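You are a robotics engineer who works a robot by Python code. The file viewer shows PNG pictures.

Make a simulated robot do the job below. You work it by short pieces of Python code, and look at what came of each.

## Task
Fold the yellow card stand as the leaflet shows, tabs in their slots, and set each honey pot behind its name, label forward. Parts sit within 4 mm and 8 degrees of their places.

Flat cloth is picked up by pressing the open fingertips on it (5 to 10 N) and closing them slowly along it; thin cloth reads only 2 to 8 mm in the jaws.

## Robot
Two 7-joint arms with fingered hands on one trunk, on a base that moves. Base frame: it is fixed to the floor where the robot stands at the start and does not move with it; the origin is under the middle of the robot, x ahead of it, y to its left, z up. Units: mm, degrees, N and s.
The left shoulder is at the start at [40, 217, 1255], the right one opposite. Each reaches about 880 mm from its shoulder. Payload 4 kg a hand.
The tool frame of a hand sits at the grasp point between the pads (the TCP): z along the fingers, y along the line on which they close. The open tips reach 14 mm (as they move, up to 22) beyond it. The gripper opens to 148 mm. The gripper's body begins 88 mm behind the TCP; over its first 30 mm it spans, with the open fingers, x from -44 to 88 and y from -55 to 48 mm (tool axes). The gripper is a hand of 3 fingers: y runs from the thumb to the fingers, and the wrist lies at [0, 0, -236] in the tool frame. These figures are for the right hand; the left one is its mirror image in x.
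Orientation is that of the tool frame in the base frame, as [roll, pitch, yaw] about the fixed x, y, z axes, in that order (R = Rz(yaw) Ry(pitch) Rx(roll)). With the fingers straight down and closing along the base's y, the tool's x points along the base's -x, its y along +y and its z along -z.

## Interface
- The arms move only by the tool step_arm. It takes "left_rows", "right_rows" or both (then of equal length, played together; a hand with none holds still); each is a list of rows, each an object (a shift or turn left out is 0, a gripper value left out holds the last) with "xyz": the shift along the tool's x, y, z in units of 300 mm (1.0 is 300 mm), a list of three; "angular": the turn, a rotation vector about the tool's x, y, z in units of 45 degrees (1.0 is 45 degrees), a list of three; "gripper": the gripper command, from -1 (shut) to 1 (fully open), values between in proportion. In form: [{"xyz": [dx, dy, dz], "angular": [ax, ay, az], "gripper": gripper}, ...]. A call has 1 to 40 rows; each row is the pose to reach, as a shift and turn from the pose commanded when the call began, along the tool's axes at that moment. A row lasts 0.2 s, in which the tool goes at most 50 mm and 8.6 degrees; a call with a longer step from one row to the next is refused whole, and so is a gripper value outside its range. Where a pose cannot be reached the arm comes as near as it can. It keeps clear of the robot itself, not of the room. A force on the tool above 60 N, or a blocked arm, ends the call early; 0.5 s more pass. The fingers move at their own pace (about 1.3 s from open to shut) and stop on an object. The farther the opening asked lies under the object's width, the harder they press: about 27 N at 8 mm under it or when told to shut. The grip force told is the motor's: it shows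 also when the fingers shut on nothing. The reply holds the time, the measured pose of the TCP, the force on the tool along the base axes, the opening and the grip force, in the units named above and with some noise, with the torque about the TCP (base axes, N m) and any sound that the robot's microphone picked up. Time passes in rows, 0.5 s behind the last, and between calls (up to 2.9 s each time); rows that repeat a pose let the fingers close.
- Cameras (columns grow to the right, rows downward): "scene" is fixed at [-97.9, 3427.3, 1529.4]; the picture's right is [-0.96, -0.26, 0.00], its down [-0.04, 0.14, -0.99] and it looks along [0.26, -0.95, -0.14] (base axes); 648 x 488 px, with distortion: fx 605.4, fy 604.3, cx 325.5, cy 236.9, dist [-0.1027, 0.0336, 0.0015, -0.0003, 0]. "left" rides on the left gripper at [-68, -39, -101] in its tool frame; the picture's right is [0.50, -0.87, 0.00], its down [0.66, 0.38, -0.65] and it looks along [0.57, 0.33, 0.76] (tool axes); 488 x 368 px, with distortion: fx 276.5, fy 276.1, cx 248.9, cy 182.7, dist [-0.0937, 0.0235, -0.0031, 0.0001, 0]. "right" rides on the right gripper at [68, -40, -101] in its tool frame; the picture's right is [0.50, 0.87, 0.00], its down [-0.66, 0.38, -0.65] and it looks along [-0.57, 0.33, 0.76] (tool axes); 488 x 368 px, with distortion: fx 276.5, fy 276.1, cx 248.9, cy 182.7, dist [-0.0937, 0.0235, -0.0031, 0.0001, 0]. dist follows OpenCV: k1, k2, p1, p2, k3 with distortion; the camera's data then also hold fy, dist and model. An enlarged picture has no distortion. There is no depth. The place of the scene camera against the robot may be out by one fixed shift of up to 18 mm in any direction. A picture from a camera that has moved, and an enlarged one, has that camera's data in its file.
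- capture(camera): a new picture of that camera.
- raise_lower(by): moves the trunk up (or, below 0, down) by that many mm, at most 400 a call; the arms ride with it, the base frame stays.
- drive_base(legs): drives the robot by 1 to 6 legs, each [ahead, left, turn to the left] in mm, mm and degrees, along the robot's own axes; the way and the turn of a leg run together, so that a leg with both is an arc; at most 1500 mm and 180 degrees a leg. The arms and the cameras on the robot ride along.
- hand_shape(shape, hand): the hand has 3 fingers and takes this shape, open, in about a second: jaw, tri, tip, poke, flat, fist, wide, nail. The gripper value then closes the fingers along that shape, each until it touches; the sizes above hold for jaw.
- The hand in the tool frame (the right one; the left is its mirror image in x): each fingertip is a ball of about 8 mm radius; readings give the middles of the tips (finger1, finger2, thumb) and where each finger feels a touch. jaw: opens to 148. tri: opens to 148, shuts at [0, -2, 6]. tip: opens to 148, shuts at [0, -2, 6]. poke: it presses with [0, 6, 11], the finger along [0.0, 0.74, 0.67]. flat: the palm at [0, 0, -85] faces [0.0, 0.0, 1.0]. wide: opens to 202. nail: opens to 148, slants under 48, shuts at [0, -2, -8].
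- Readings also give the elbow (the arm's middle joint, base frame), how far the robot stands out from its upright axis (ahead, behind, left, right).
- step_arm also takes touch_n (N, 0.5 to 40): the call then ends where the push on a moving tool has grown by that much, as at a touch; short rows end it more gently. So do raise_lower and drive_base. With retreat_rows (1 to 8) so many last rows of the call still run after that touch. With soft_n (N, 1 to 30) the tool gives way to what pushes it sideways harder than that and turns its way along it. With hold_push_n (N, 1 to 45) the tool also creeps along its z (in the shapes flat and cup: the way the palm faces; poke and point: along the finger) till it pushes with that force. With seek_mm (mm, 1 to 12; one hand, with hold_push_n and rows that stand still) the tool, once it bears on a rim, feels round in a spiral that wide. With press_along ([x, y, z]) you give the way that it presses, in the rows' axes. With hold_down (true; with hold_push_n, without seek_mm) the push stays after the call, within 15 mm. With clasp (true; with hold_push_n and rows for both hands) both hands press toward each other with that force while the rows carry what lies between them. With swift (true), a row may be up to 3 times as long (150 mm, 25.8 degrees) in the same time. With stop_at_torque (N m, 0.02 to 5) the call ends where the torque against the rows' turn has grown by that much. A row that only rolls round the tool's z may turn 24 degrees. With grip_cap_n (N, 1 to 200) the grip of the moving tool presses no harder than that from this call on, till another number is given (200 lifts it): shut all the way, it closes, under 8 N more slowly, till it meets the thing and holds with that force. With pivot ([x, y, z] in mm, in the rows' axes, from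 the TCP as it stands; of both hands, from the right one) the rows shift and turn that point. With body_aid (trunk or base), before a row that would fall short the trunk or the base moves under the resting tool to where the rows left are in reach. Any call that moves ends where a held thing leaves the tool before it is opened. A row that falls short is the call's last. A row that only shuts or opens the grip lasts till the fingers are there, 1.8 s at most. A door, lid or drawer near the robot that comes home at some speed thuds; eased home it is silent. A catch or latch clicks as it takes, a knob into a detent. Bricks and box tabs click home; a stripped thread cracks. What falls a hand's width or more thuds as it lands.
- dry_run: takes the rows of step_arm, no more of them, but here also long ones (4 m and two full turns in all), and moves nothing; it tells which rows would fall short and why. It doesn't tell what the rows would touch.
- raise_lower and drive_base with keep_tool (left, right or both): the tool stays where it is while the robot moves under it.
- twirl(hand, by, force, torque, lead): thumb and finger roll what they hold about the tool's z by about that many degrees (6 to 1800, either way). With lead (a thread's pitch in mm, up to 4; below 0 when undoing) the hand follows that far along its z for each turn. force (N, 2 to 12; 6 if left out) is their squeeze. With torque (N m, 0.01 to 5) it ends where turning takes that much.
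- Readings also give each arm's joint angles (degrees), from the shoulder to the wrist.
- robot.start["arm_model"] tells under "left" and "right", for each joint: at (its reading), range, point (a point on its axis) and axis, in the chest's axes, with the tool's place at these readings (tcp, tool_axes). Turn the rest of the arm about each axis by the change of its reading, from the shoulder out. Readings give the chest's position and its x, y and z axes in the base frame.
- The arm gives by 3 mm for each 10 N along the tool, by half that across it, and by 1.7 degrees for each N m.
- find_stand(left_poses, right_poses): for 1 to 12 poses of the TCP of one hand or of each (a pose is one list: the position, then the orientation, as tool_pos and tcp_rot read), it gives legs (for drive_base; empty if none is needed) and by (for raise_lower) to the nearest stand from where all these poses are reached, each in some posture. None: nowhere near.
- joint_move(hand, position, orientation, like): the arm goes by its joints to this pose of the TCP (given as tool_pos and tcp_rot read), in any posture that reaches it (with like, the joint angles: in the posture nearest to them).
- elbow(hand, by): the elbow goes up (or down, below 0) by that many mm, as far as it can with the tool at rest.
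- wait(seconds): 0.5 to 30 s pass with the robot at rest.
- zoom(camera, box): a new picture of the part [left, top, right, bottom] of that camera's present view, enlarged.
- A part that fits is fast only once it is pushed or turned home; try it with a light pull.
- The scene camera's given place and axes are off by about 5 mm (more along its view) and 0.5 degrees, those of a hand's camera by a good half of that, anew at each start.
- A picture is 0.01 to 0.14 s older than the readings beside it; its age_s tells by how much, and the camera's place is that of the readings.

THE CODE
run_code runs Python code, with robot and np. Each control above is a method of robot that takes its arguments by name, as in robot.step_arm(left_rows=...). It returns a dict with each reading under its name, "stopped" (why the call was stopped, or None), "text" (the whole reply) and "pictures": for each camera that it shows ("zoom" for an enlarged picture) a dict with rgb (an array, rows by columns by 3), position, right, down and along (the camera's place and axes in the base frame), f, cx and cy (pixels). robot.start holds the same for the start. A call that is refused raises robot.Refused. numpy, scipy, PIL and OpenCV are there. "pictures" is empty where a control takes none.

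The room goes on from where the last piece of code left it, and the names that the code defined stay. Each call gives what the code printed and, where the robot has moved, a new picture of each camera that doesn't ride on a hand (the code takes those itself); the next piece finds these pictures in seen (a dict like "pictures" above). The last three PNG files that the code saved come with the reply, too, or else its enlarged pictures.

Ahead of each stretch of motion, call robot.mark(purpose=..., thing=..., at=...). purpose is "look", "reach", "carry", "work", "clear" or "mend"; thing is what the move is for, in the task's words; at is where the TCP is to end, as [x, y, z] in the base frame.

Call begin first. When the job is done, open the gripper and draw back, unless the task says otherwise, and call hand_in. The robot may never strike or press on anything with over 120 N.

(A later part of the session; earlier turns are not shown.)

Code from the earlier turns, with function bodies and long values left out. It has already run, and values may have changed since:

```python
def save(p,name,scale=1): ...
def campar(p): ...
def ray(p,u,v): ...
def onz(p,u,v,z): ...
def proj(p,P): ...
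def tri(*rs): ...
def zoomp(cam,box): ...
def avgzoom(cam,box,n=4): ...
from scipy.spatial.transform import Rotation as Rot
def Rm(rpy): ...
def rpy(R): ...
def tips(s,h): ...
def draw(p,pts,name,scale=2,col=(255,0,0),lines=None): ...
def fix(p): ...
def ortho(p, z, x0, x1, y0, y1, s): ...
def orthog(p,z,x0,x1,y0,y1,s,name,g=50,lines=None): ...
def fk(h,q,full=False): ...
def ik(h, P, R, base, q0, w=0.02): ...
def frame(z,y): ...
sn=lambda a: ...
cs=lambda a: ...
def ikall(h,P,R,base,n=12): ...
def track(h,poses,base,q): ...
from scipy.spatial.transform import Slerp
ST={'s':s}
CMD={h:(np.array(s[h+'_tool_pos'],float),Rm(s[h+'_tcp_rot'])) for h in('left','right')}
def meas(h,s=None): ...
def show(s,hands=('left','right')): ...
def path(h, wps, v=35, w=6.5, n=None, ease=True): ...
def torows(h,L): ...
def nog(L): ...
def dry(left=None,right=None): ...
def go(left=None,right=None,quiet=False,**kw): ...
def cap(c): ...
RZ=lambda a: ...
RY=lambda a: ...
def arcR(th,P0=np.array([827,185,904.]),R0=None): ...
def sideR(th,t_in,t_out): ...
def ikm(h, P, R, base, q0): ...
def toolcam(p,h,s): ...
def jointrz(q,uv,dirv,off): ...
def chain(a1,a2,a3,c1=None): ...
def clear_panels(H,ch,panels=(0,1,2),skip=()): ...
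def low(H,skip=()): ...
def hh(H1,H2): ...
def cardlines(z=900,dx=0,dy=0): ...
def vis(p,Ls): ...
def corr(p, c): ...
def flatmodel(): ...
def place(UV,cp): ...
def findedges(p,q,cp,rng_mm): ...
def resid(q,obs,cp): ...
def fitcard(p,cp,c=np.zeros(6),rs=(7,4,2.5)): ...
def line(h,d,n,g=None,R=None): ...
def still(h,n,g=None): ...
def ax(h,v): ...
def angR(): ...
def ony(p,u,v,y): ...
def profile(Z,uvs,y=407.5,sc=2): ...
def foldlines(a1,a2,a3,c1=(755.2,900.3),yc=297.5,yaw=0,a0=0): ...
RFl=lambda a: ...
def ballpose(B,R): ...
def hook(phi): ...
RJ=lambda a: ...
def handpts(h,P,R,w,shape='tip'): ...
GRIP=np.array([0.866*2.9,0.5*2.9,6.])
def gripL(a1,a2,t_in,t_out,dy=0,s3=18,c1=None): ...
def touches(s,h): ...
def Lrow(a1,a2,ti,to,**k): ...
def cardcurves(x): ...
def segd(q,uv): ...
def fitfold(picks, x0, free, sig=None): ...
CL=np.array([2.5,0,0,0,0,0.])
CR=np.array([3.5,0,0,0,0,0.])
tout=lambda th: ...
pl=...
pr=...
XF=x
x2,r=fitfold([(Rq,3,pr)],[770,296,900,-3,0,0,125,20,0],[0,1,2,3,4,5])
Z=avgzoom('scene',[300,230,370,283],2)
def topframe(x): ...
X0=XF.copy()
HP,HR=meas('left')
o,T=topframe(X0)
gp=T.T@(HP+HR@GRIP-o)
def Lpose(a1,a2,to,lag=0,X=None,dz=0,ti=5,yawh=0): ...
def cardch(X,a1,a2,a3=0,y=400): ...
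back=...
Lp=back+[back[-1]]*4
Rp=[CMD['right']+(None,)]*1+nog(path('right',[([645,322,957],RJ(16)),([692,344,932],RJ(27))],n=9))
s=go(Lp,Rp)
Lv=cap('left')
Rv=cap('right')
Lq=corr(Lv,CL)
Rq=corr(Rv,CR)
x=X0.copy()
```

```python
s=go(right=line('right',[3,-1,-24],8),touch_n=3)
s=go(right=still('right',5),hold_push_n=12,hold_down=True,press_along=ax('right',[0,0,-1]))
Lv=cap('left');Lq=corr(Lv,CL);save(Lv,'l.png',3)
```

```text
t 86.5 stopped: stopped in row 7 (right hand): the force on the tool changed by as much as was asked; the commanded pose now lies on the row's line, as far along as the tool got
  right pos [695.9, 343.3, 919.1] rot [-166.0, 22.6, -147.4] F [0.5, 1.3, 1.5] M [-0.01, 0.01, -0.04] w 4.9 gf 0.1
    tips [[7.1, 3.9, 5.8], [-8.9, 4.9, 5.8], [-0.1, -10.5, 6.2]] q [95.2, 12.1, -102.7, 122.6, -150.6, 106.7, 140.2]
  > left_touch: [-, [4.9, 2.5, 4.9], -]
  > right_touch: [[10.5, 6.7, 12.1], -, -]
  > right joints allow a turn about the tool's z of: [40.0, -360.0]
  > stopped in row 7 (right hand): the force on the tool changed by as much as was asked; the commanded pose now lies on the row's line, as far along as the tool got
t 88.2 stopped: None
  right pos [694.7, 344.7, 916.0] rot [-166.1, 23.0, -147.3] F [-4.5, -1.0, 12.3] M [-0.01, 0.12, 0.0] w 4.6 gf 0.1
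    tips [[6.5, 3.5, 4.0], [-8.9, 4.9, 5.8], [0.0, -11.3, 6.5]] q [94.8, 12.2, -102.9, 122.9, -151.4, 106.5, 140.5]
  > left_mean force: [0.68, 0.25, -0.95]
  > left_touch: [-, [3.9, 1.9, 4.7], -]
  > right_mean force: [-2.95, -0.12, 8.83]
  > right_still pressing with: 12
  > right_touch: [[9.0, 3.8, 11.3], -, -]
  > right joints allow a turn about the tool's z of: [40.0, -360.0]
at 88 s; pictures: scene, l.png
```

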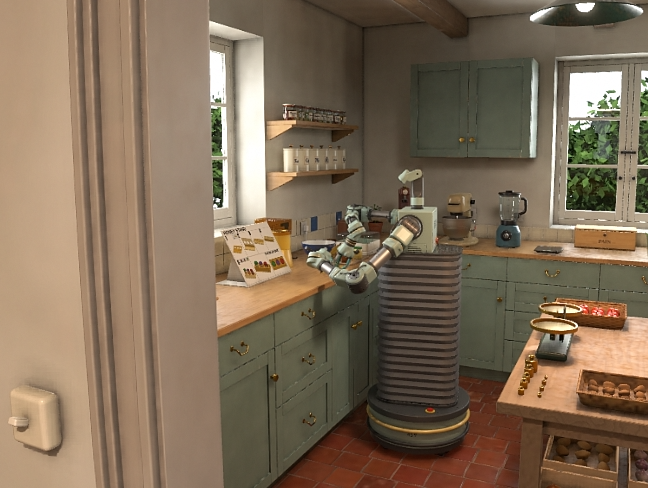

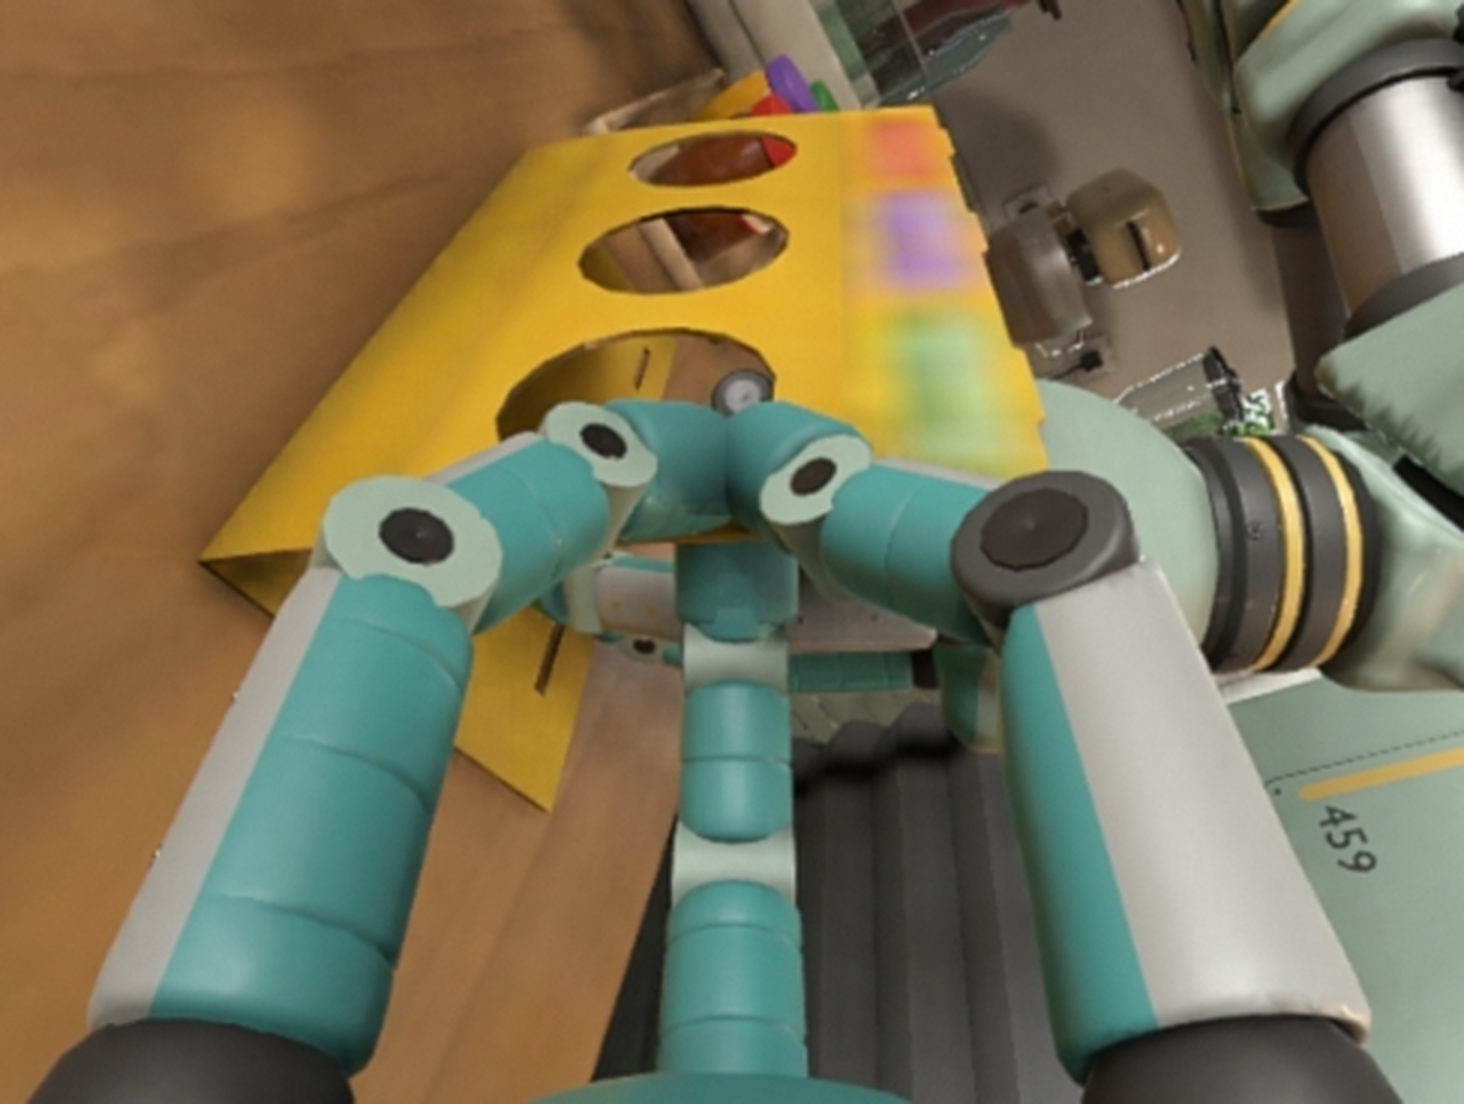

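```python
pl=[('c1+wL',200,560),('c1+wR',528,150),('c4+fR',932,105),('tR',750,116),('tR',660,123),('tL',735,540),('tL',640,540),('wL',305,547),('c4',1045,460),('c3',848,400),('c3',838,180),('hL',497,425),('hL',660,329),('hL',775,385),('hM',580,262),('hM',715,208),('hM',788,237),('hM',650,293),('hR',629,170),('hR',797,148),('bL',272,616),('bL+c0',551,812),('c0',593,645),('sL',540,693),('sR',645,347)]
x,r=fitfold([(Lq,3,pl)],[770,299,901.5,1,0,0,110,8,0],[0,1,2,3,4,5,6,7,8]);print(x,np.abs(r).round(1))
X0=x.copy();X0[6]+=X0[5];X0[4]=0;X0[5]=0
o,T=topframe(x);HP,HR=meas('left');gp=T.T@(HP+HR@GRIP-o);print(gp,CMD['left'][0]-HP)
CMD['left']=(HP,CMD['left'][1])
print(Lpose(X0[6],X0[7],2,3.5)[0]-HP)
K=np.array([(X0[6],X0[7],2,3.5),(106,14,2,6),(100,22,2.5,7),(80,51,5,7),(55,84,7,7),(38,105,8.5,7),(25,121,10,7)])
def interpK(K,n):
    d=np.r_[0,np.cumsum(np.abs(np.diff(K[:,1]))+np.abs(np.diff(K[:,0]))*.3)];u=np.arange(1,n+1)/n;u=u-.5*np.sin(2*np.pi*u)/(2*np.pi)
    return np.stack([np.interp(u*d[-1],d,K[:,j]) for j in range(K.shape[1])],1)
KK=interpK(K,14);Lp=[Lpose(*k) for k in KK]
HRr=handpts('right',*meas('right'),4)
print([clear_panels(HRr,cardch(X0,k[0],k[1],y=345))[0] for k in KK]);print(np.array([l[0] for l in Lp]))
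t=dry(left=Lp)
```

```text
[772.45 298.82 901.66   1.5   -0.11   0.57 109.15   8.76  -2.08] [0.4 0.2 0.2 1.2 0.1 0.3 0.6 0.  0.2 0.1 0.2 0.4 0.5 1.  1.  0.1 0.  1.3
 0.7 0.3 1.1 0.1 0.  0.9 0.1 0.1 0.5 0.3 0.2]
[ 63.64 100.58  -2.17] [ 0.01  0.37 -1.11]
[ 0.06 -0.19  0.2 ]
[21.1, 20.7, 20.0, 18.3, 16.3, 14.8, 15.0, 15.6, 16.5, 14.1, 12.3, 9.9, 8.2, 7.1]
[[733.04 404.22 991.44]
 [733.74 404.23 991.41]
 [734.61 404.23 991.06]
 [735.35 404.21 990.02]
 [736.35 404.19 988.2 ]
 [737.81 404.17 985.48]
 [740.21 404.2  982.08]
 [742.42 404.21 977.8 ]
 [744.49 404.23 973.19]
 [746.35 404.23 968.78]
 [747.59 404.23 964.81]
 [748.38 404.21 961.51]
 [748.87 404.19 958.83]
 [749.18 404.18 956.51]]
every row is in reach
left fingertips at the last pose, as now bent (base frame): [[755.0, 400.0, 954.0], [745.0, 400.0, 948.0], [747.0, 398.0, 960.0]]
at 88 s; pictures: scene
```

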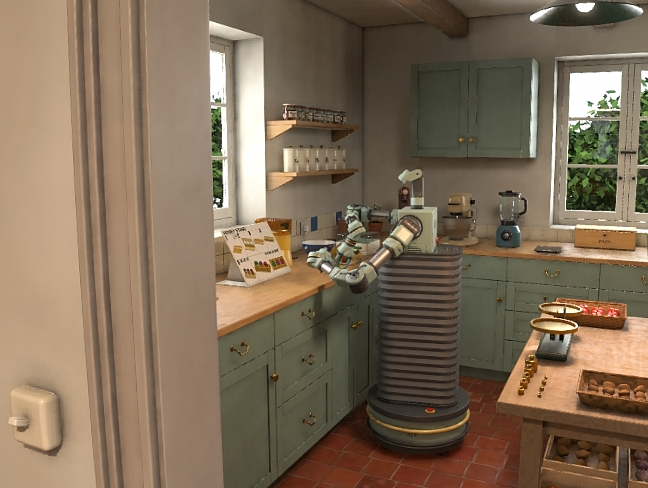

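```python
robot.mark(purpose='work',thing='yellow card stand: fold the top over',at=[749,404,957])
s=go(left=Lp[:8],touch_n=18)
Lv=cap('left');Lq=corr(Lv,CL);x=X0.copy();x[6:9]=[KK[7,0],KK[7,1],0];print(x)
draw(Lq,None,'l.png',3,lines=vis(Lq,cardcurves(x).values()))
```

```text
t 90.3 stopped: None
  left pos [739.2, 403.5, 984.4] rot [-98.0, 23.8, 177.1] F [-5.7, 0.4, 13.2] M [-0.1, 0.03, 0.07] w 0.2 gf 24.9
    tips [[-1.8, 4.7, 3.1], [11.5, -4.7, 3.8], [0.3, -4.5, 5.2]] q [40.1, 37.2, -36.9, 95.6, -76.5, 71.2, -109.2]
  > left_touch: [-, [6.6, -4.9, 3.7], -]
  > right_still pressing with: 12
  > right_touch: [[11.2, 6.6, 12.1], -, -]
  > left joints allow a turn about the tool's z of: [60.0, -360.0]
[772.45 298.82 901.66   1.5    0.     0.    60.09  77.28   0.  ]
at 90 s; pictures: scene, l.png
```

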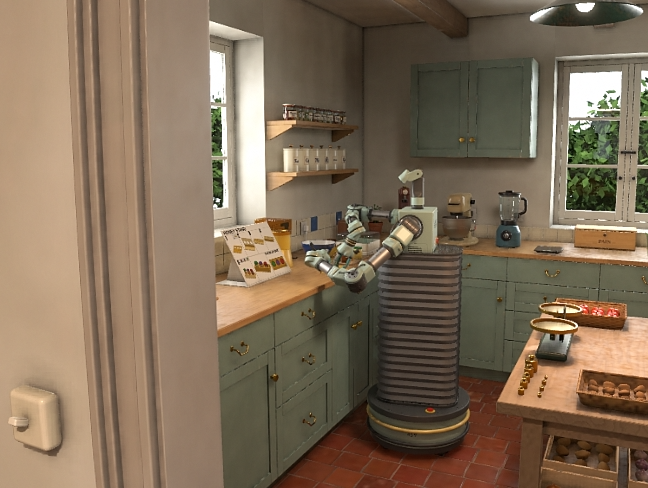

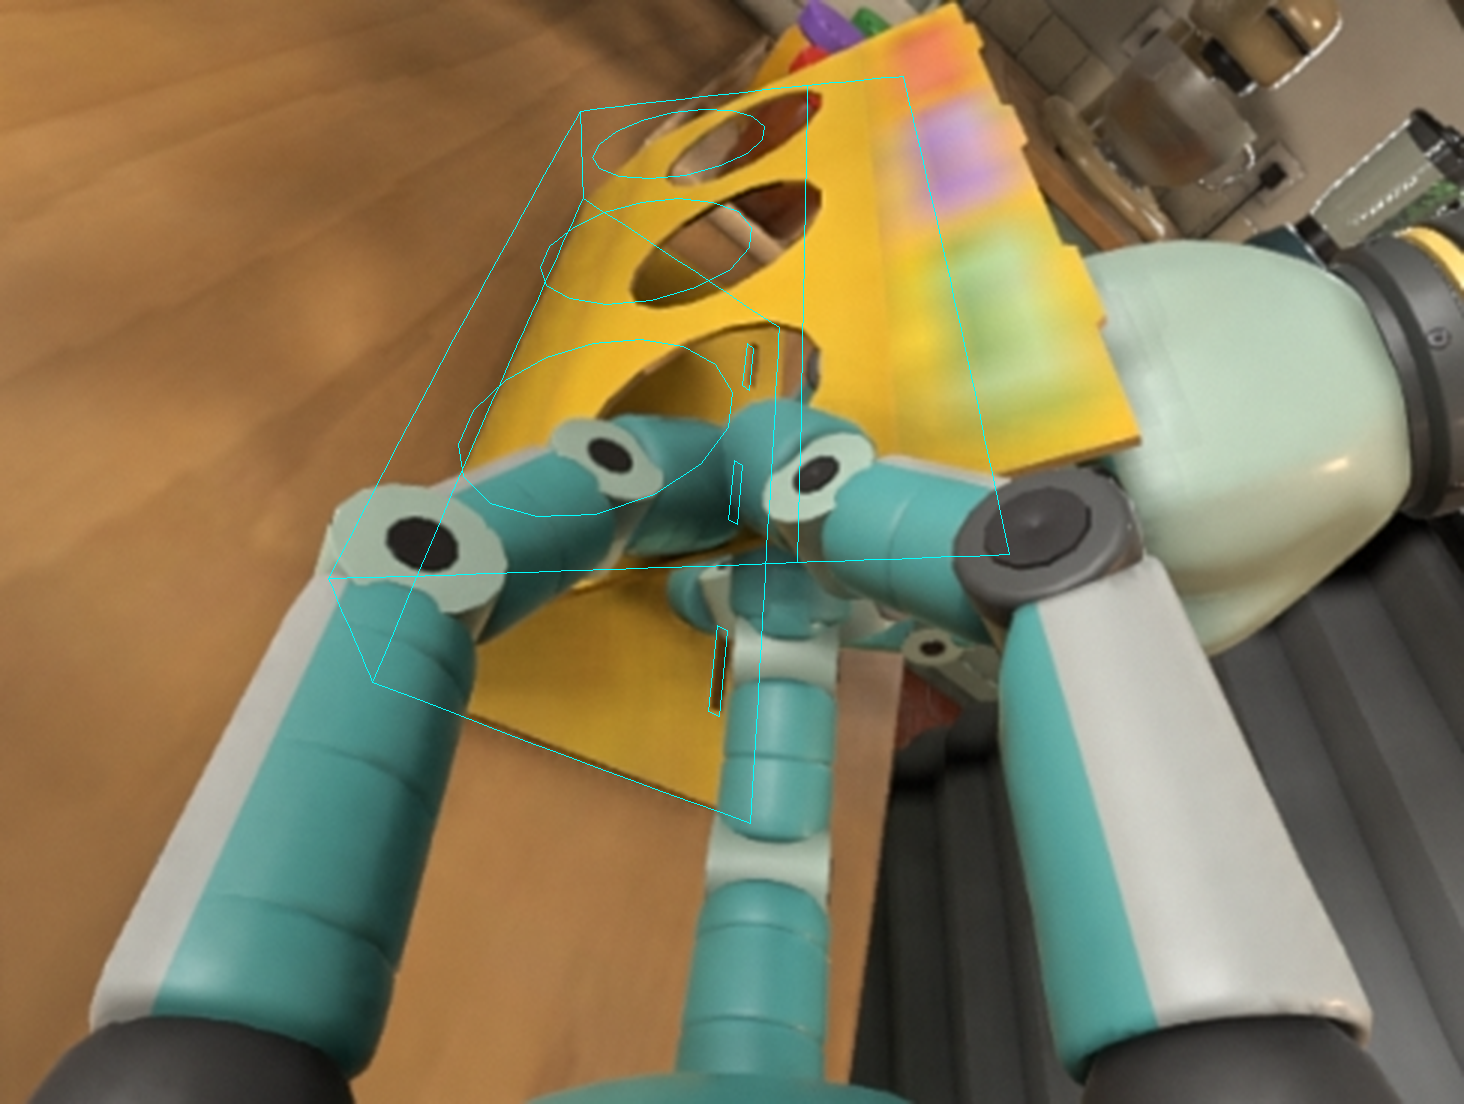

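```python
Rv=cap('right');Rq=corr(Rv,CR)
pl=[('c4+fR',955,5),('tR',800,73),('tR',700,122),('fL+c4',1139,437),('fL',1010,470),('tL',735,544),('tL',580,584),('c3',893,440),('c3',868,120),('hL',600,412),('hL',750,323),('hL',820,362),('hM',632,297),('hM',790,181),('hM',822,200),('hM',700,293),('hR',668,178),('hR',820,97),('bL',470,712),('bL',715,806),('sL',714,714),('sR',754,346),('c1',545,275),('c1',480,430)]
x,r=fitfold([(Lq,3,pl)],[772,299,901.5,1.5,0,0,105,10,0],[0,1,2,3,4,5,6,7,8]);print(x,np.abs(r).round(1))
draw(Lq,None,'l.png',2,lines=vis(Lq,cardcurves(x).values()));save(Rv,'r.png',2)
Z=avgzoom('scene',[300,225,370,283],2);save(Z,'c.png',2)
XS=x
```

```text
[772.66 297.05 902.85   0.85  -0.1    0.89 106.12  11.64   2.34] [0.3 0.3 0.  0.4 0.1 0.2 0.3 0.3 1.  2.  0.  0.5 0.2 0.5 0.1 0.2 0.4 3.
 0.4 0.4 0.3 0.7 0.9 0.2 1.8 0.6]
at 91 s; pictures: l.png, r.png, c.png
```

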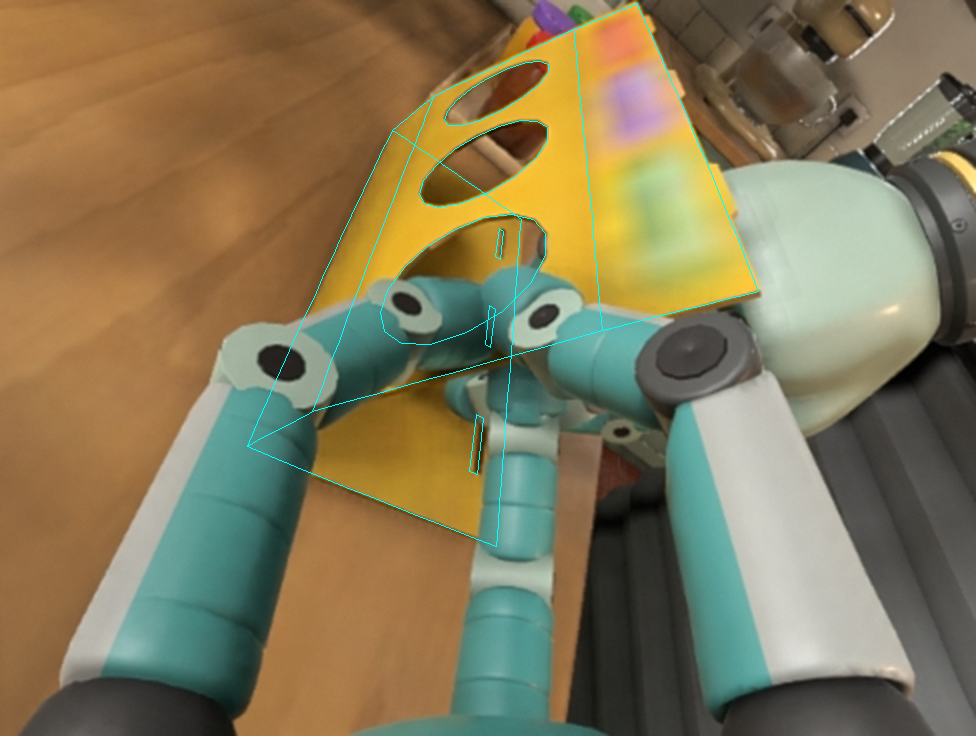

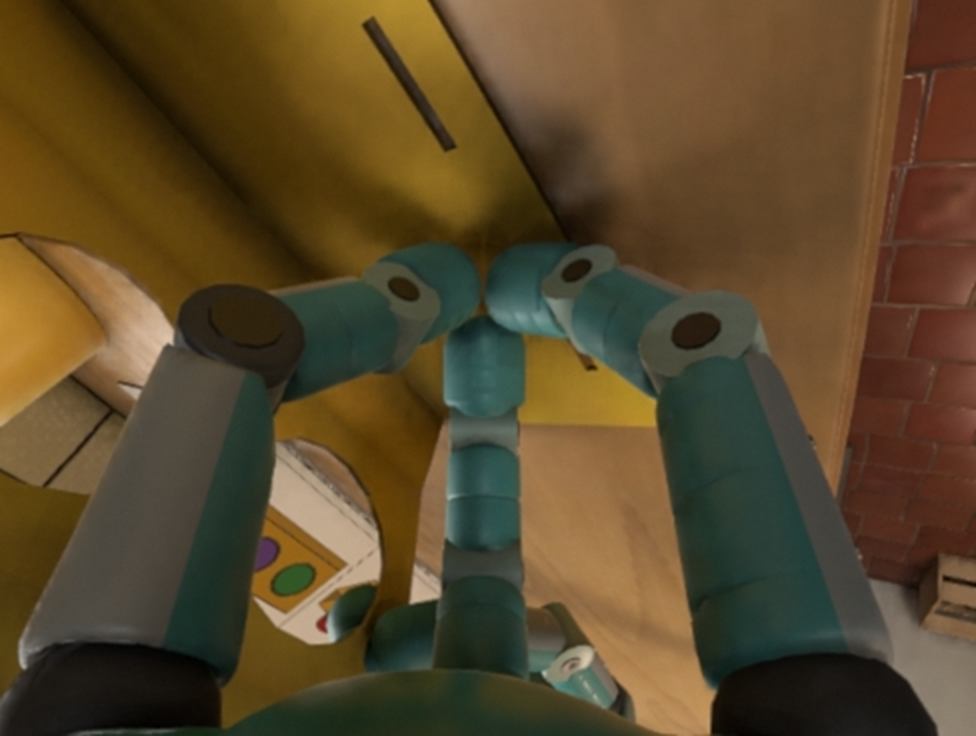

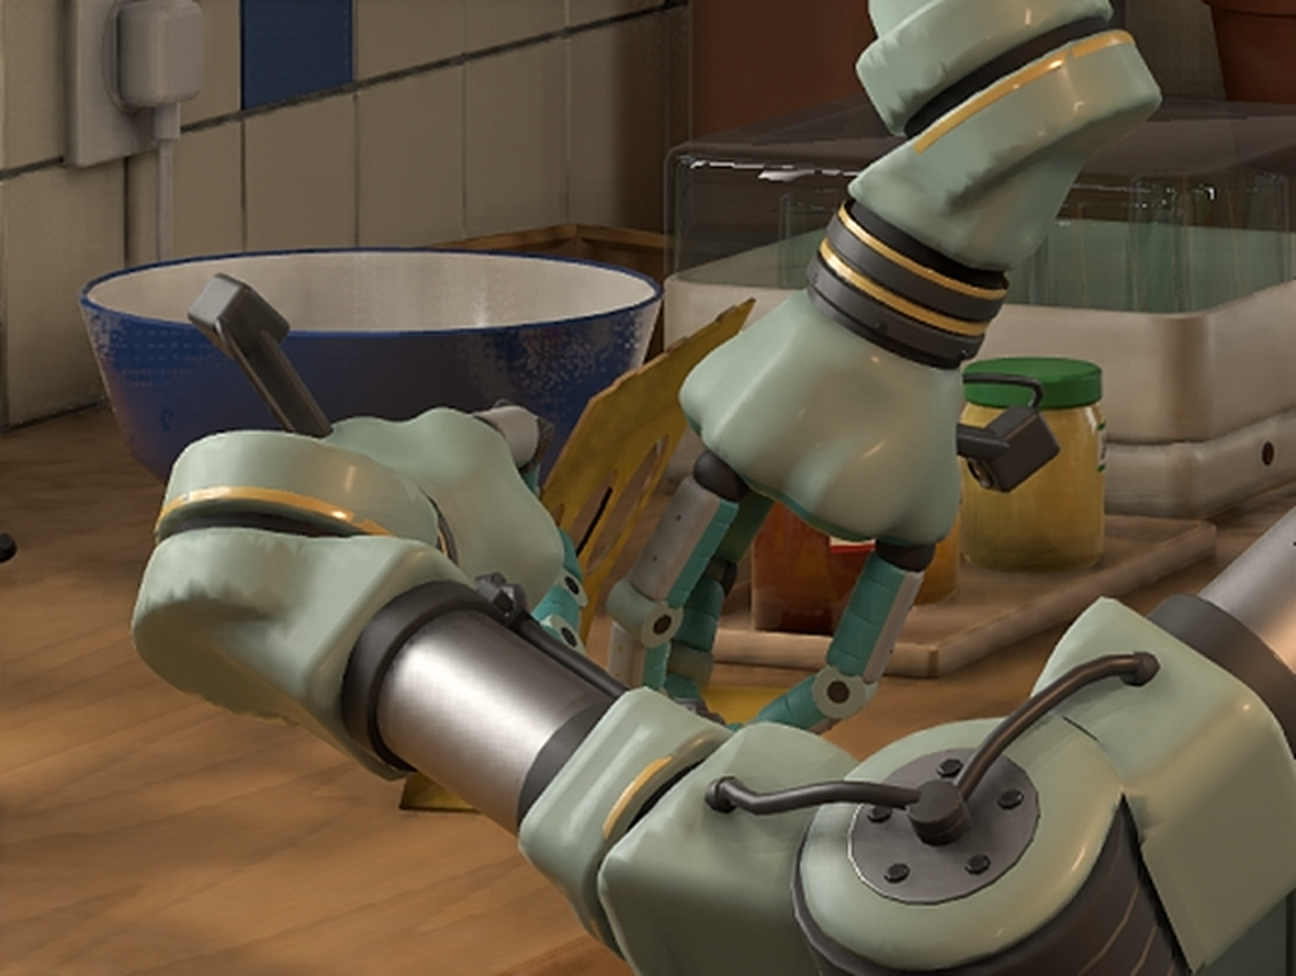

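```python
c=robot.capture(camera='left');print([k for k in c.keys()],c['text'][:300])
def avgFT(h,n=8):
    F=[];M=[];P=[];Fm=[]
    for i in range(n):
        s=robot.wait(seconds=.5);ST['s']=s;F.append(s[h+'_wrist_force']);M.append(s[h+'_moment']);P.append(s[h+'_tool_pos']);Fm.append(s.get(h+'_mean force',F[-1]))
    return np.mean(Fm,0),np.mean(M,0),np.mean(P,0),np.std(M,0)
F,M,P,sd=avgFT('left',6);print(F,M*1000,P,sd*1000);show(ST['s'])
ch=cardch(XS,XS[5]+XS[6],XS[7]);ch[:,1]+=1
for i in(0,1):
    r=np.array([P[0]-ch[i,0],P[2]-ch[i,1]]);print('folding moment on crease',i+1,'Nmm',(r[1]*F[0]-r[0]*F[2])+M[1]*1000)
Lv=avgzoom('left',[80,0,400,280],3);save(Lv,'l.png',3)
```

```text
['stopped', 'text', 'taken', 'pictures'] taken
[-4.31  0.89 12.32] [-146.67   35.     56.67] [740.15 402.95 983.4 ] [17.95 18.93 24.27]
t 93.8 stopped: None
  left pos [740.4, 402.7, 983.1] rot [-98.1, 23.8, 177.2] F [-4.1, 0.8, 13.2] M [-0.14, 0.03, 0.01] w 0.1 gf 25.2
    tips [[-1.8, 4.7, 3.1], [11.8, -5.9, 3.7], [0.3, -4.5, 5.2]] q [40.1, 37.2, -36.9, 95.7, -76.6, 71.1, -109.2]
  right pos [696.5, 344.8, 919.8] rot [-165.6, 23.4, -147.4] F [3.2, -1.6, 10.7] M [0.0, 0.01, 0.03] w 5.4 gf 0.0
    tips [[8.8, 6.6, 6.2], [-8.9, 4.9, 5.8], [0.4, -9.6, 6.1]] q [95.0, 12.3, -102.8, 122.6, -151.5, 106.5, 140.2]
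  > left_mean force: [-4.18, 0.55, 12.27]
  > left_touch: [-, [7.9, -6.4, 3.9], -]
  > right_mean force: [4.14, -1.54, 11.49]
  > right_still pressing with: 12
  > right_touch: [[12.1, 7.5, 11.9], -, -]
folding moment on crease 1 Nmm 67.9005638010214
folding moment on crease 2 Nmm 84.82842571637389
at 94 s; pictures: scene, l.png
```

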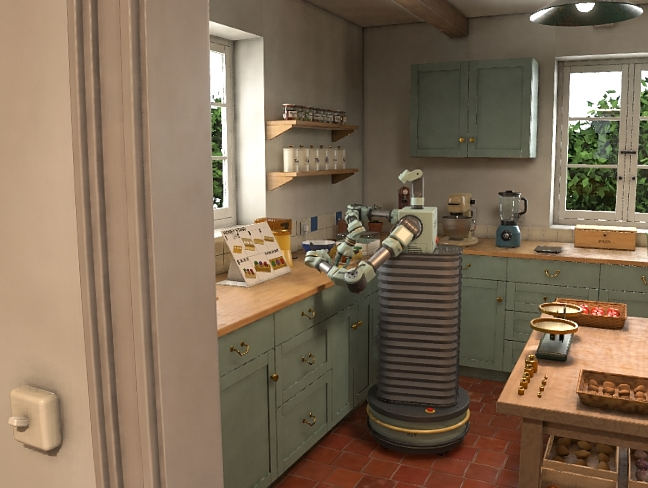

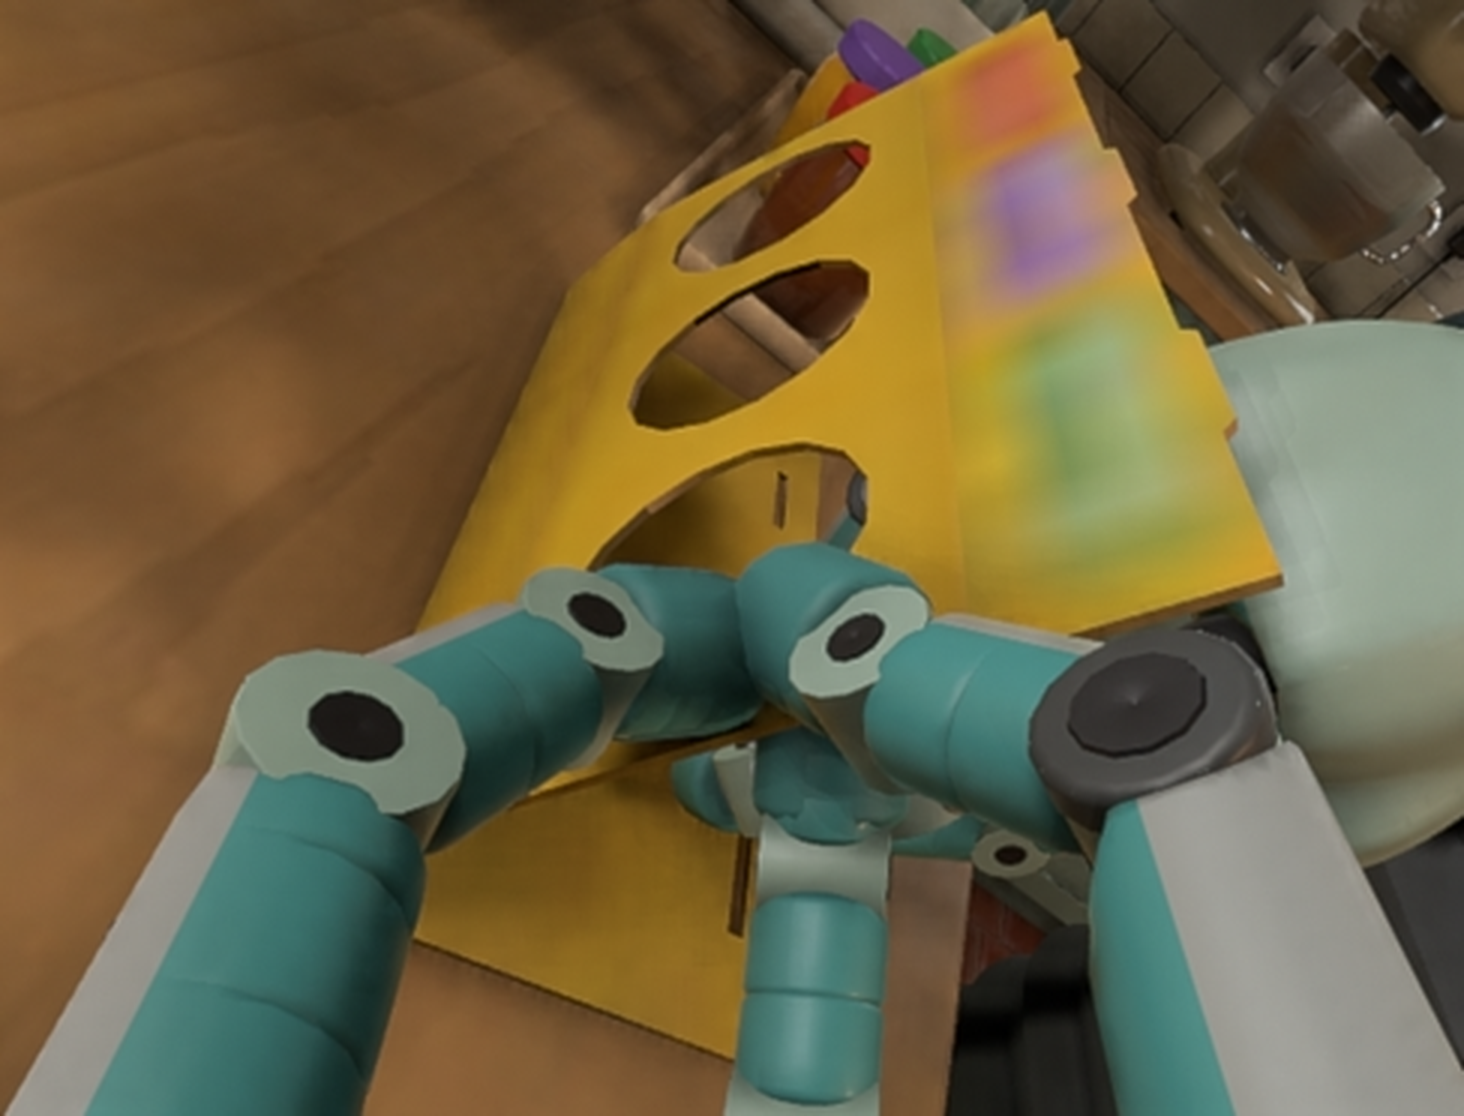

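```python
C1F=np.array([771.0,901.5]);YE=407.5;RB=8.2
def tipT(r): return np.array([[-.866*r,.5*r,6],[.866*r,.5*r,6],[0,-r,6]])   # finger1, finger2, thumb (left hand)
def forkpose(I,O,phi):
    # finger2 at I, thumb at O; phi turns about that line
    I=np.array(I,float);O=np.array(O,float);d=O-I;L=np.linalg.norm(d);d/=L;r=L/1.732;T=tipT(r)
    z=np.array([0,-1.,0]);z=z-d*(z@d);z/=np.linalg.norm(z);z=Rot.from_rotvec(d*np.radians(phi)).apply(z)
    dt=(T[2]-T[1]);dt/=np.linalg.norm(dt)
    R=np.stack([d,z,np.cross(d,z)],1)@np.stack([dt,[0,0,1],np.cross(dt,[0,0,1])],1).T
    return I-R@T[1],R,2*(r-8)
def un(th): return np.array([cs(th),sn(th)]),np.array([-sn(th),cs(th)])
def xyz(p,y): return np.array([p[0],y,p[1]])
def fork2(a1,a2,dyO,phi,r=34,gap=0,lead=0,c1=None,yI=7.5):
    ch=chain(a1,a2,0,C1F if c1 is None else c1);u,n=un(a1+a2)
    I=ch[1]+u*RB*np.tan(np.radians(a2/2))+n*(RB+gap)
    L2=np.sqrt((1.732*r)**2-dyO**2);dn=-(2*RB+gap)+lead
    O=I+u*np.sqrt(L2**2-dn**2)+n*dn
    return forkpose(xyz(I,YE-yI),xyz(O,YE-yI-dyO),phi)
HRr=handpts('right',*meas('right'),4)
KF=np.array([(107,12,5,8,0),(100,22,6,9,2),(85,42,7,10,3),(70,62,9,11,3),(50,88,12,14,3),(30,114,16,20,3),(25,121,17,22,3)])
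base=(250.5,340.6,.6,1165);q=np.array(ST['s']['left_joint angles'])
for a1,a2,dy,phi,ld in KF:
  for sg in(1,-1):
    P,R,w=fork2(a1,a2,dy,sg*phi,lead=ld);H=handpts('left',P,R,w);q1,e,el=ikm('left',P,R,base,q)
    print(a1,a2,sg,P,R[:,2],round(w),low(H)[:2],hh(H,HRr)[0],clear_panels(H,chain(a1,a2,0,C1F),skip=('fA2','th2')),q1.round(0),round(e,1))
print(meas('left')[1][:,2],tips(ST['s'],'left'))
```

```text
107 12 1 [762.84 405.78 962.29] [ 0.15 -0.99 -0.05] 52 [('fA0', -0.4), ('fA1', -0.4)] 30.0 (-5.7, 'th1', 1) [  33.   34.  -31.   95.  -77.   64. -129.] 0.0
107 12 -1 [764.56 401.06 962.27] [-0.12 -0.99 -0.11] 52 [('fA0', 2.8), ('fA1', 2.8)] 30.3 (-0.9, 'th1', 1) [  44.   30.  -38.   78.  -79.   88. -144.] 0.0
100 22 1 [763.43 405.54 964.18] [ 0.18 -0.98 -0.05] 52 [('fA0', 0.1), ('fA1', 0.1)] 28.1 (-8.3, 'th1', 1) [  32.   34.  -31.   96.  -78.   62. -132.] 0.0
100 22 -1 [765.38 400.25 964.23] [-0.12 -0.98 -0.14] 52 [('fA0', 5.0), ('fA1', 5.0)] 28.7 (-3.2, 'th1', 1) [  46.   31.  -40.   79.  -79.   87. -147.] 0.0
85 42 1 [767.57 405.3  965.6 ] [ 0.21 -0.98 -0.04] 52 [('fA0', 0.1), ('fA1', 0.1)] 27.9 (-9.6, 'th1', 1) [  31.   34.  -30.   97.  -79.   61. -137.] 0.0
85 42 -1 [769.76 399.44 965.8 ] [-0.11 -0.98 -0.18] 52 [('fA0', 7.3), ('fA1', 7.3)] 29.8 (-4.5, 'th1', 1) [  48.   32.  -42.   79.  -79.   86. -151.] 0.0
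70 62 1 [771.76 404.53 964.52] [ 0.24 -0.97 -0.04] 52 [('fA0', -1.1), ('fA1', -1.1)] 25.7 (-10.0, 'th1', 1) [  30.   34.  -29.   97.  -80.   59. -140.] 0.0
70 62 -1 [774.24 398.11 964.75] [-0.1  -0.97 -0.22] 52 [('fA0', 8.3), ('fA1', 8.3)] 30.7 (-4.7, 'th1', 1) [  49.   32.  -43.   80.  -81.   84. -153.] 0.0
50 88 1 [775.47 403.73 959.62] [ 0.31 -0.95 -0.03] 52 [('fA0', -6.3), ('fA1', -6.3)] 21.2 (-9.4, 'th1', 1) [  27.   33.  -28.  100.  -82.   53. -143.] 0.0
50 88 -1 [778.81 395.67 959.88] [-0.09 -0.95 -0.3 ] 52 [('fA0', 7.8), ('fA1', 7.8)] 30.0 (-3.5, 'th1', 1) [  52.   33.  -46.   81.  -83.   84. -155.] 0.0
30 114 1 [774.46 403.02 951.57] [ 0.43 -0.9   0.03] 52 [('fA0', -15.5), ('fA1', -15.5)] 12.0 (-8.0, 'th1', 2) [  22.   32.  -26.  104.  -84.   43. -146.] 0.0
30 114 -1 [779.64 391.83 951.82] [-0.1  -0.9  -0.42] 52 [('fA1', 5.8), ('fA2', 6.8)] 25.1 (-1.3, 'th1', 2) [  56.   33.  -50.   82.  -88.   84. -156.] 0.0
25 121 1 [772.68 402.92 949.09] [ 0.46 -0.89  0.05] 52 [('wrist', -21.6), ('fA0', -18.5)] 9.5 (-7.5, 'th1', 2) [  20.   32.  -27.  105.  -83.   39. -148.] 0.0
25 121 -1 [778.48 390.73 949.39] [-0.1  -0.89 -0.45] 52 [('fA1', 4.6), ('fA2', 5.6)] 22.9 (-0.6, 'th1', 2) [  57.   33.  -52.   83.  -89.   84. -156.] 0.0
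[ 0.01 -0.99 -0.13] [[743.98 400.12 979.17]
 [727.25 398.84 983.21]
 [738.34 397.01 986.38]]
at 94 s; pictures: none, as the robot has not moved
```

```python
KF=np.array([(107,12,5,-17,0),(100,22,5.5,-18,0),(85,42,7,-19,0),(70,62,8.5,-20,0),(50,88,11,-22,0),(30,114,14,-27,0),(25,121,15,-29,0)])
q=np.array(ST['s']['left_joint angles'])
for a1,a2,dy,phi,ld in KF:
    P,R,w=fork2(a1,a2,dy,phi,lead=ld,yI=8.5);H=handpts('left',P,R,w);q1,e,el=ikm('left',P,R,base,q)
    print(a1,a2,P,R[:,2],low(H)[:1],hh(H,HRr)[0],clear_panels(H,chain(a1,a2,0,C1F),skip=('fA2','th2')),q1.round(0),round(e,1))
# the commanded pose is still the planned one
P1,R1_,w1=fork2(107,12,5,-17,gap=1.5,yI=8.5)
O1=P1+R1_@tipT(w1/2+8)[2];print(O1,CMD['left'][0])
Rc=CMD['left'][1];Rs=Slerp([0,1],Rot.from_matrix([Rc,R1_]))
Oc=np.array([738.8,396.5,986.5])
Lp=[(CMD['left'][0]+[-1.5,0,3],Rc,8)]
for t,w in[(0,12),(.05,14),(.2,20),(.4,28),(.6,36),(.8,44),(.95,50),(1,w1),(1,w1)]:
    R=Rs(t).as_matrix();wl=max(w-(4 if t<1 else 0),4);O=Oc+(O1-Oc)*t
    Lp.append((O-R@tipT(wl/2+8)[2],R,w))
for l in Lp: print(l[0],clear_panels(handpts('left',*l),chain(107,12,0,C1F),skip=('th2','th1')),low(handpts('left',*l))[0])
t=dry(left=Lp+[fork2(*k[:4],yI=8.5) for k in KF])
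```

```text
107.0 12.0 [764.95 397.26 962.11] [-0.27 -0.95 -0.14] [('fA0', 4.5)] 30.2 (1.3, 'th1', 1) [  52.   28.  -46.   68.  -79.  100. -154.] 0.0
100.0 22.0 [766.91 396.7  963.76] [-0.27 -0.95 -0.17] [('fA0', 6.7)] 30.8 (1.5, 'th1', 1) [  54.   28.  -47.   68.  -80.  100. -156.] 0.0
85.0 42.0 [771.92 395.64 965.29] [-0.26 -0.94 -0.22] [('fA0', 9.9)] 32.9 (1.5, 'th1', 1) [  56.   29.  -49.   68.  -81.   99. -158.] 0.0
70.0 62.0 [776.41 394.58 964.35] [-0.25 -0.93 -0.27] [('fA0', 11.0)] 33.9 (1.1, 'fA1', 0) [  57.   29.  -50.   69.  -82.   98. -160.] 0.0
50.0 88.0 [780.88 392.71 959.62] [-0.23 -0.91 -0.34] [('fA0', 10.3)] 34.2 (1.2, 'fA1', 0) [  59.   29.  -52.   70.  -84.   96. -162.] 0.0
30.0 114.0 [781.4  389.7  951.72] [-0.23 -0.87 -0.44] [('fA1', 6.4)] 30.6 (1.7, 'fA1', 0) [  62.   29.  -56.   71.  -88.   95. -163.] 0.0
25.0 121.0 [780.17 388.6  949.29] [-0.23 -0.85 -0.48] [('fA1', 5.2)] 28.1 (2.0, 'fA1', 0) [  63.   29.  -57.   72.  -89.   95. -163.] 0.0
[741.13 394.   986.28] [742.42 404.21 977.8 ]
[740.92 404.21 980.8 ] (-2.6, 'fA2', 1) ('fA0', 40.5)
[743.67 404.03 976.52] (-1.1, 'fA2', 1) ('fA0', 35.3)
[744.46 403.93 975.66] (-0.6, 'fA2', 1) ('fA0', 33.5)
[746.97 403.49 973.17] (0.9, 'fA2', 1) ('fA0', 28.3)
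[750.63 402.59 970.07] (2.1, 'fA2', 1) ('fA0', 21.6)
[754.59 401.29 967.26] (2.5, 'fA2', 1) ('fA0', 15.4)
[758.81 399.57 964.76] (2.2, 'fA2', 1) ('fA0', 9.6)
[762.11 397.99 963.11] (1.4, 'fA2', 1) ('fA0', 6.0)
[764.5  397.26 961.08] (0.5, 'fA2', 0) ('fA0', 3.6)
[764.5  397.26 961.08] (0.5, 'fA2', 0) ('fA0', 3.6)
every row is in reach
left fingertips at the last pose, as now bent (base frame): [[784.0, 384.0, 948.0], [770.0, 391.0, 941.0], [775.0, 384.0, 949.0]]
at 94 s; pictures: scene
```

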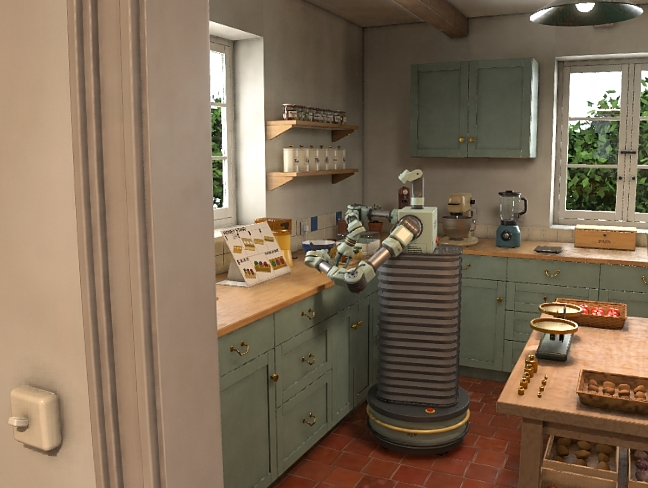

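```python
def fork2(a1,a2,dyO,phi,r=34,gap=0,lead=0,c1=None,yI=8.5):
    ch=chain(a1,a2,0,C1F if c1 is None else c1);u,n=un(a1+a2)
    I=ch[1]+u*max(4.5,RB*np.tan(np.radians(a2/2)))+n*(RB+gap)
    L2=np.sqrt((1.732*r)**2-dyO**2);dn=-(2*RB+gap)+lead
    O=I+u*np.sqrt(L2**2-dn**2)+n*dn
    return forkpose(xyz(I,YE-yI),xyz(O,YE-yI-dyO),phi)
P1,R1_,w1=fork2(107,12,5,-17,gap=1.5);O1=P1+R1_@tipT(w1/2+8)[2]
Rs=Slerp([0,1],Rot.from_matrix([Rc,R1_]))
Lp=[(CMD['left'][0]+[-2,0,4],Rc,8)]
for t,w in[(0,12),(.05,14),(.2,20),(.4,28),(.6,36),(.8,44),(.95,50),(1,w1),(1,w1)]:
    R=Rs(t).as_matrix();wl=max(w-(4 if t<1 else 0),4);O=Oc+[-1,0,2]+(O1-Oc-[-1,0,2])*t
    Lp.append((O-R@tipT(wl/2+8)[2],R,w))
robot.mark(purpose='mend',thing='yellow card stand: fork the fingers over the second crease',at=[float(a) for a in P1])
s=go(left=Lp)
print(tips(s,'left'),touches(s,'left'))
Lv=cap('left');Lq=corr(Lv,CL);x=XS.copy();x[5:9]=[0,107,12,0]
draw(Lq,tips(s,'left'),'l.png',2,lines=vis(Lq,cardcurves(x).values()))
save(cap('right'),'r.png',2)
```

```text
t 96.3 stopped: None
  left pos [762.1, 396.2, 964.5] rot [-100.0, 38.7, 158.4] F [-1.8, 0.3, 1.0] M [0.0, 0.15, 0.0] w 32.3 gf 6.2
    tips [[-1.3, 1.1, -4.1], [13.3, 6.5, 2.9], [-0.1, -16.8, 0.0]] q [52.2, 29.1, -46.3, 70.3, -77.2, 97.4, -150.1]
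  > left_touch: [-, [8.7, 5.7, -0.3], [5.6, -18.4, 2.8]]
  > right_still pressing with: 12
  > right_touch: [[6.3, 3.5, 15.0], -, -]
  > left joints allow a turn about the tool's z of: [20.0, -360.0]
[[764.82 399.67 965.02]
 [755.83 396.83 950.8 ]
 [751.48 397.27 977.47]] [None, array([759.5, 398.6, 954.7]), array([745.6, 396.3, 974.8])]
at 97 s; pictures: scene, l.png, r.png
```

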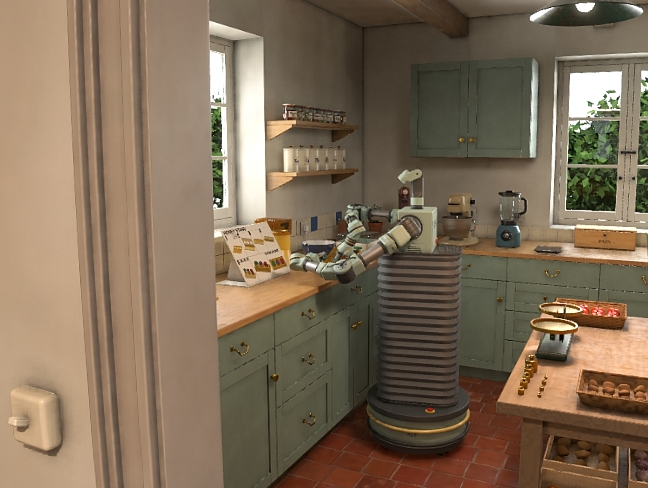

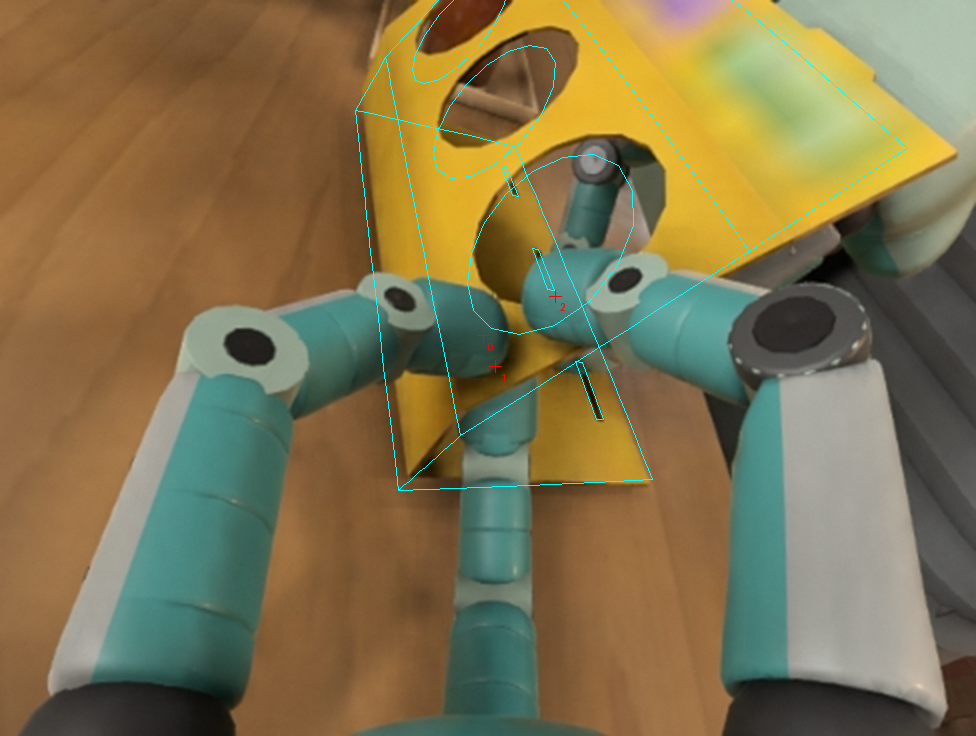

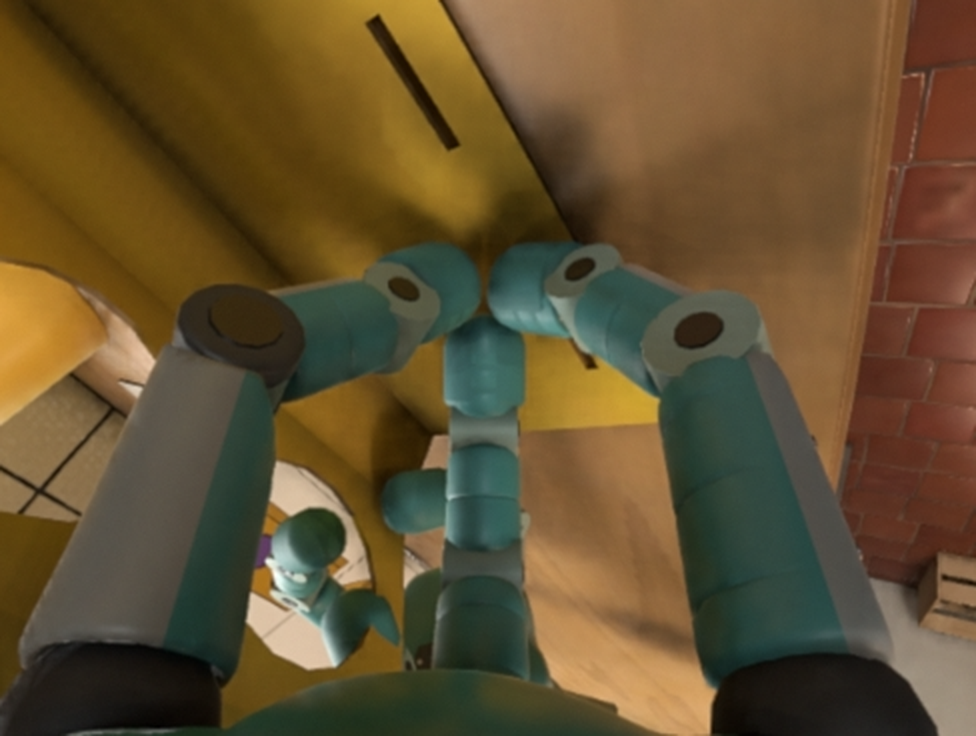

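```python
s=robot.wait(seconds=1);ST['s']=s;show(s)
print(tips(s,'left'),touches(s,'left'))
Lv=cap('left');Lq=corr(Lv,CL);draw(Lq,tips(s,'left'),'l.png',3)
save(cap('right'),'r.png',2)
```

```text
t 97.7 stopped: None
  left pos [762.8, 397.9, 964.9] rot [-100.1, 38.8, 158.4] F [0.0, 1.5, 0.4] M [0.03, 0.04, -0.03] w 31.6 gf 0.5
    tips [[-15.3, 8.6, 4.6], [20.4, 9.2, 6.0], [0.2, -24.9, 5.2]] q [52.3, 29.2, -46.3, 70.3, -77.2, 97.4, -150.1]
  right pos [695.5, 344.2, 921.2] rot [-165.8, 23.3, -147.2] F [1.4, -0.9, 11.9] M [-0.01, 0.0, 0.02] w 4.6 gf 0.1
    tips [[9.5, 5.1, 5.7], [-8.9, 4.9, 5.8], [0.4, -9.6, 6.1]] q [95.3, 12.3, -102.6, 123.1, -151.3, 106.8, 140.4]
  > left_mean force: [-0.68, 2.15, -0.21]
  > left_touch: [-, [14.4, 10.3, 3.9], [6.8, -25.7, 6.8]]
  > right_mean force: [-0.11, -0.83, 12.78]
  > right_still pressing with: 12
  > right_touch: [[8.2, 4.5, 15.4], -, -]
[[778.18 388.56 967.26]
 [752.33 397.43 944.24]
 [745.41 394.58 983.17]] [None, array([757.9, 397.6, 947.4]), array([739.7, 395. , 979.4])]
at 98 s; pictures: scene, l.png, r.png
```

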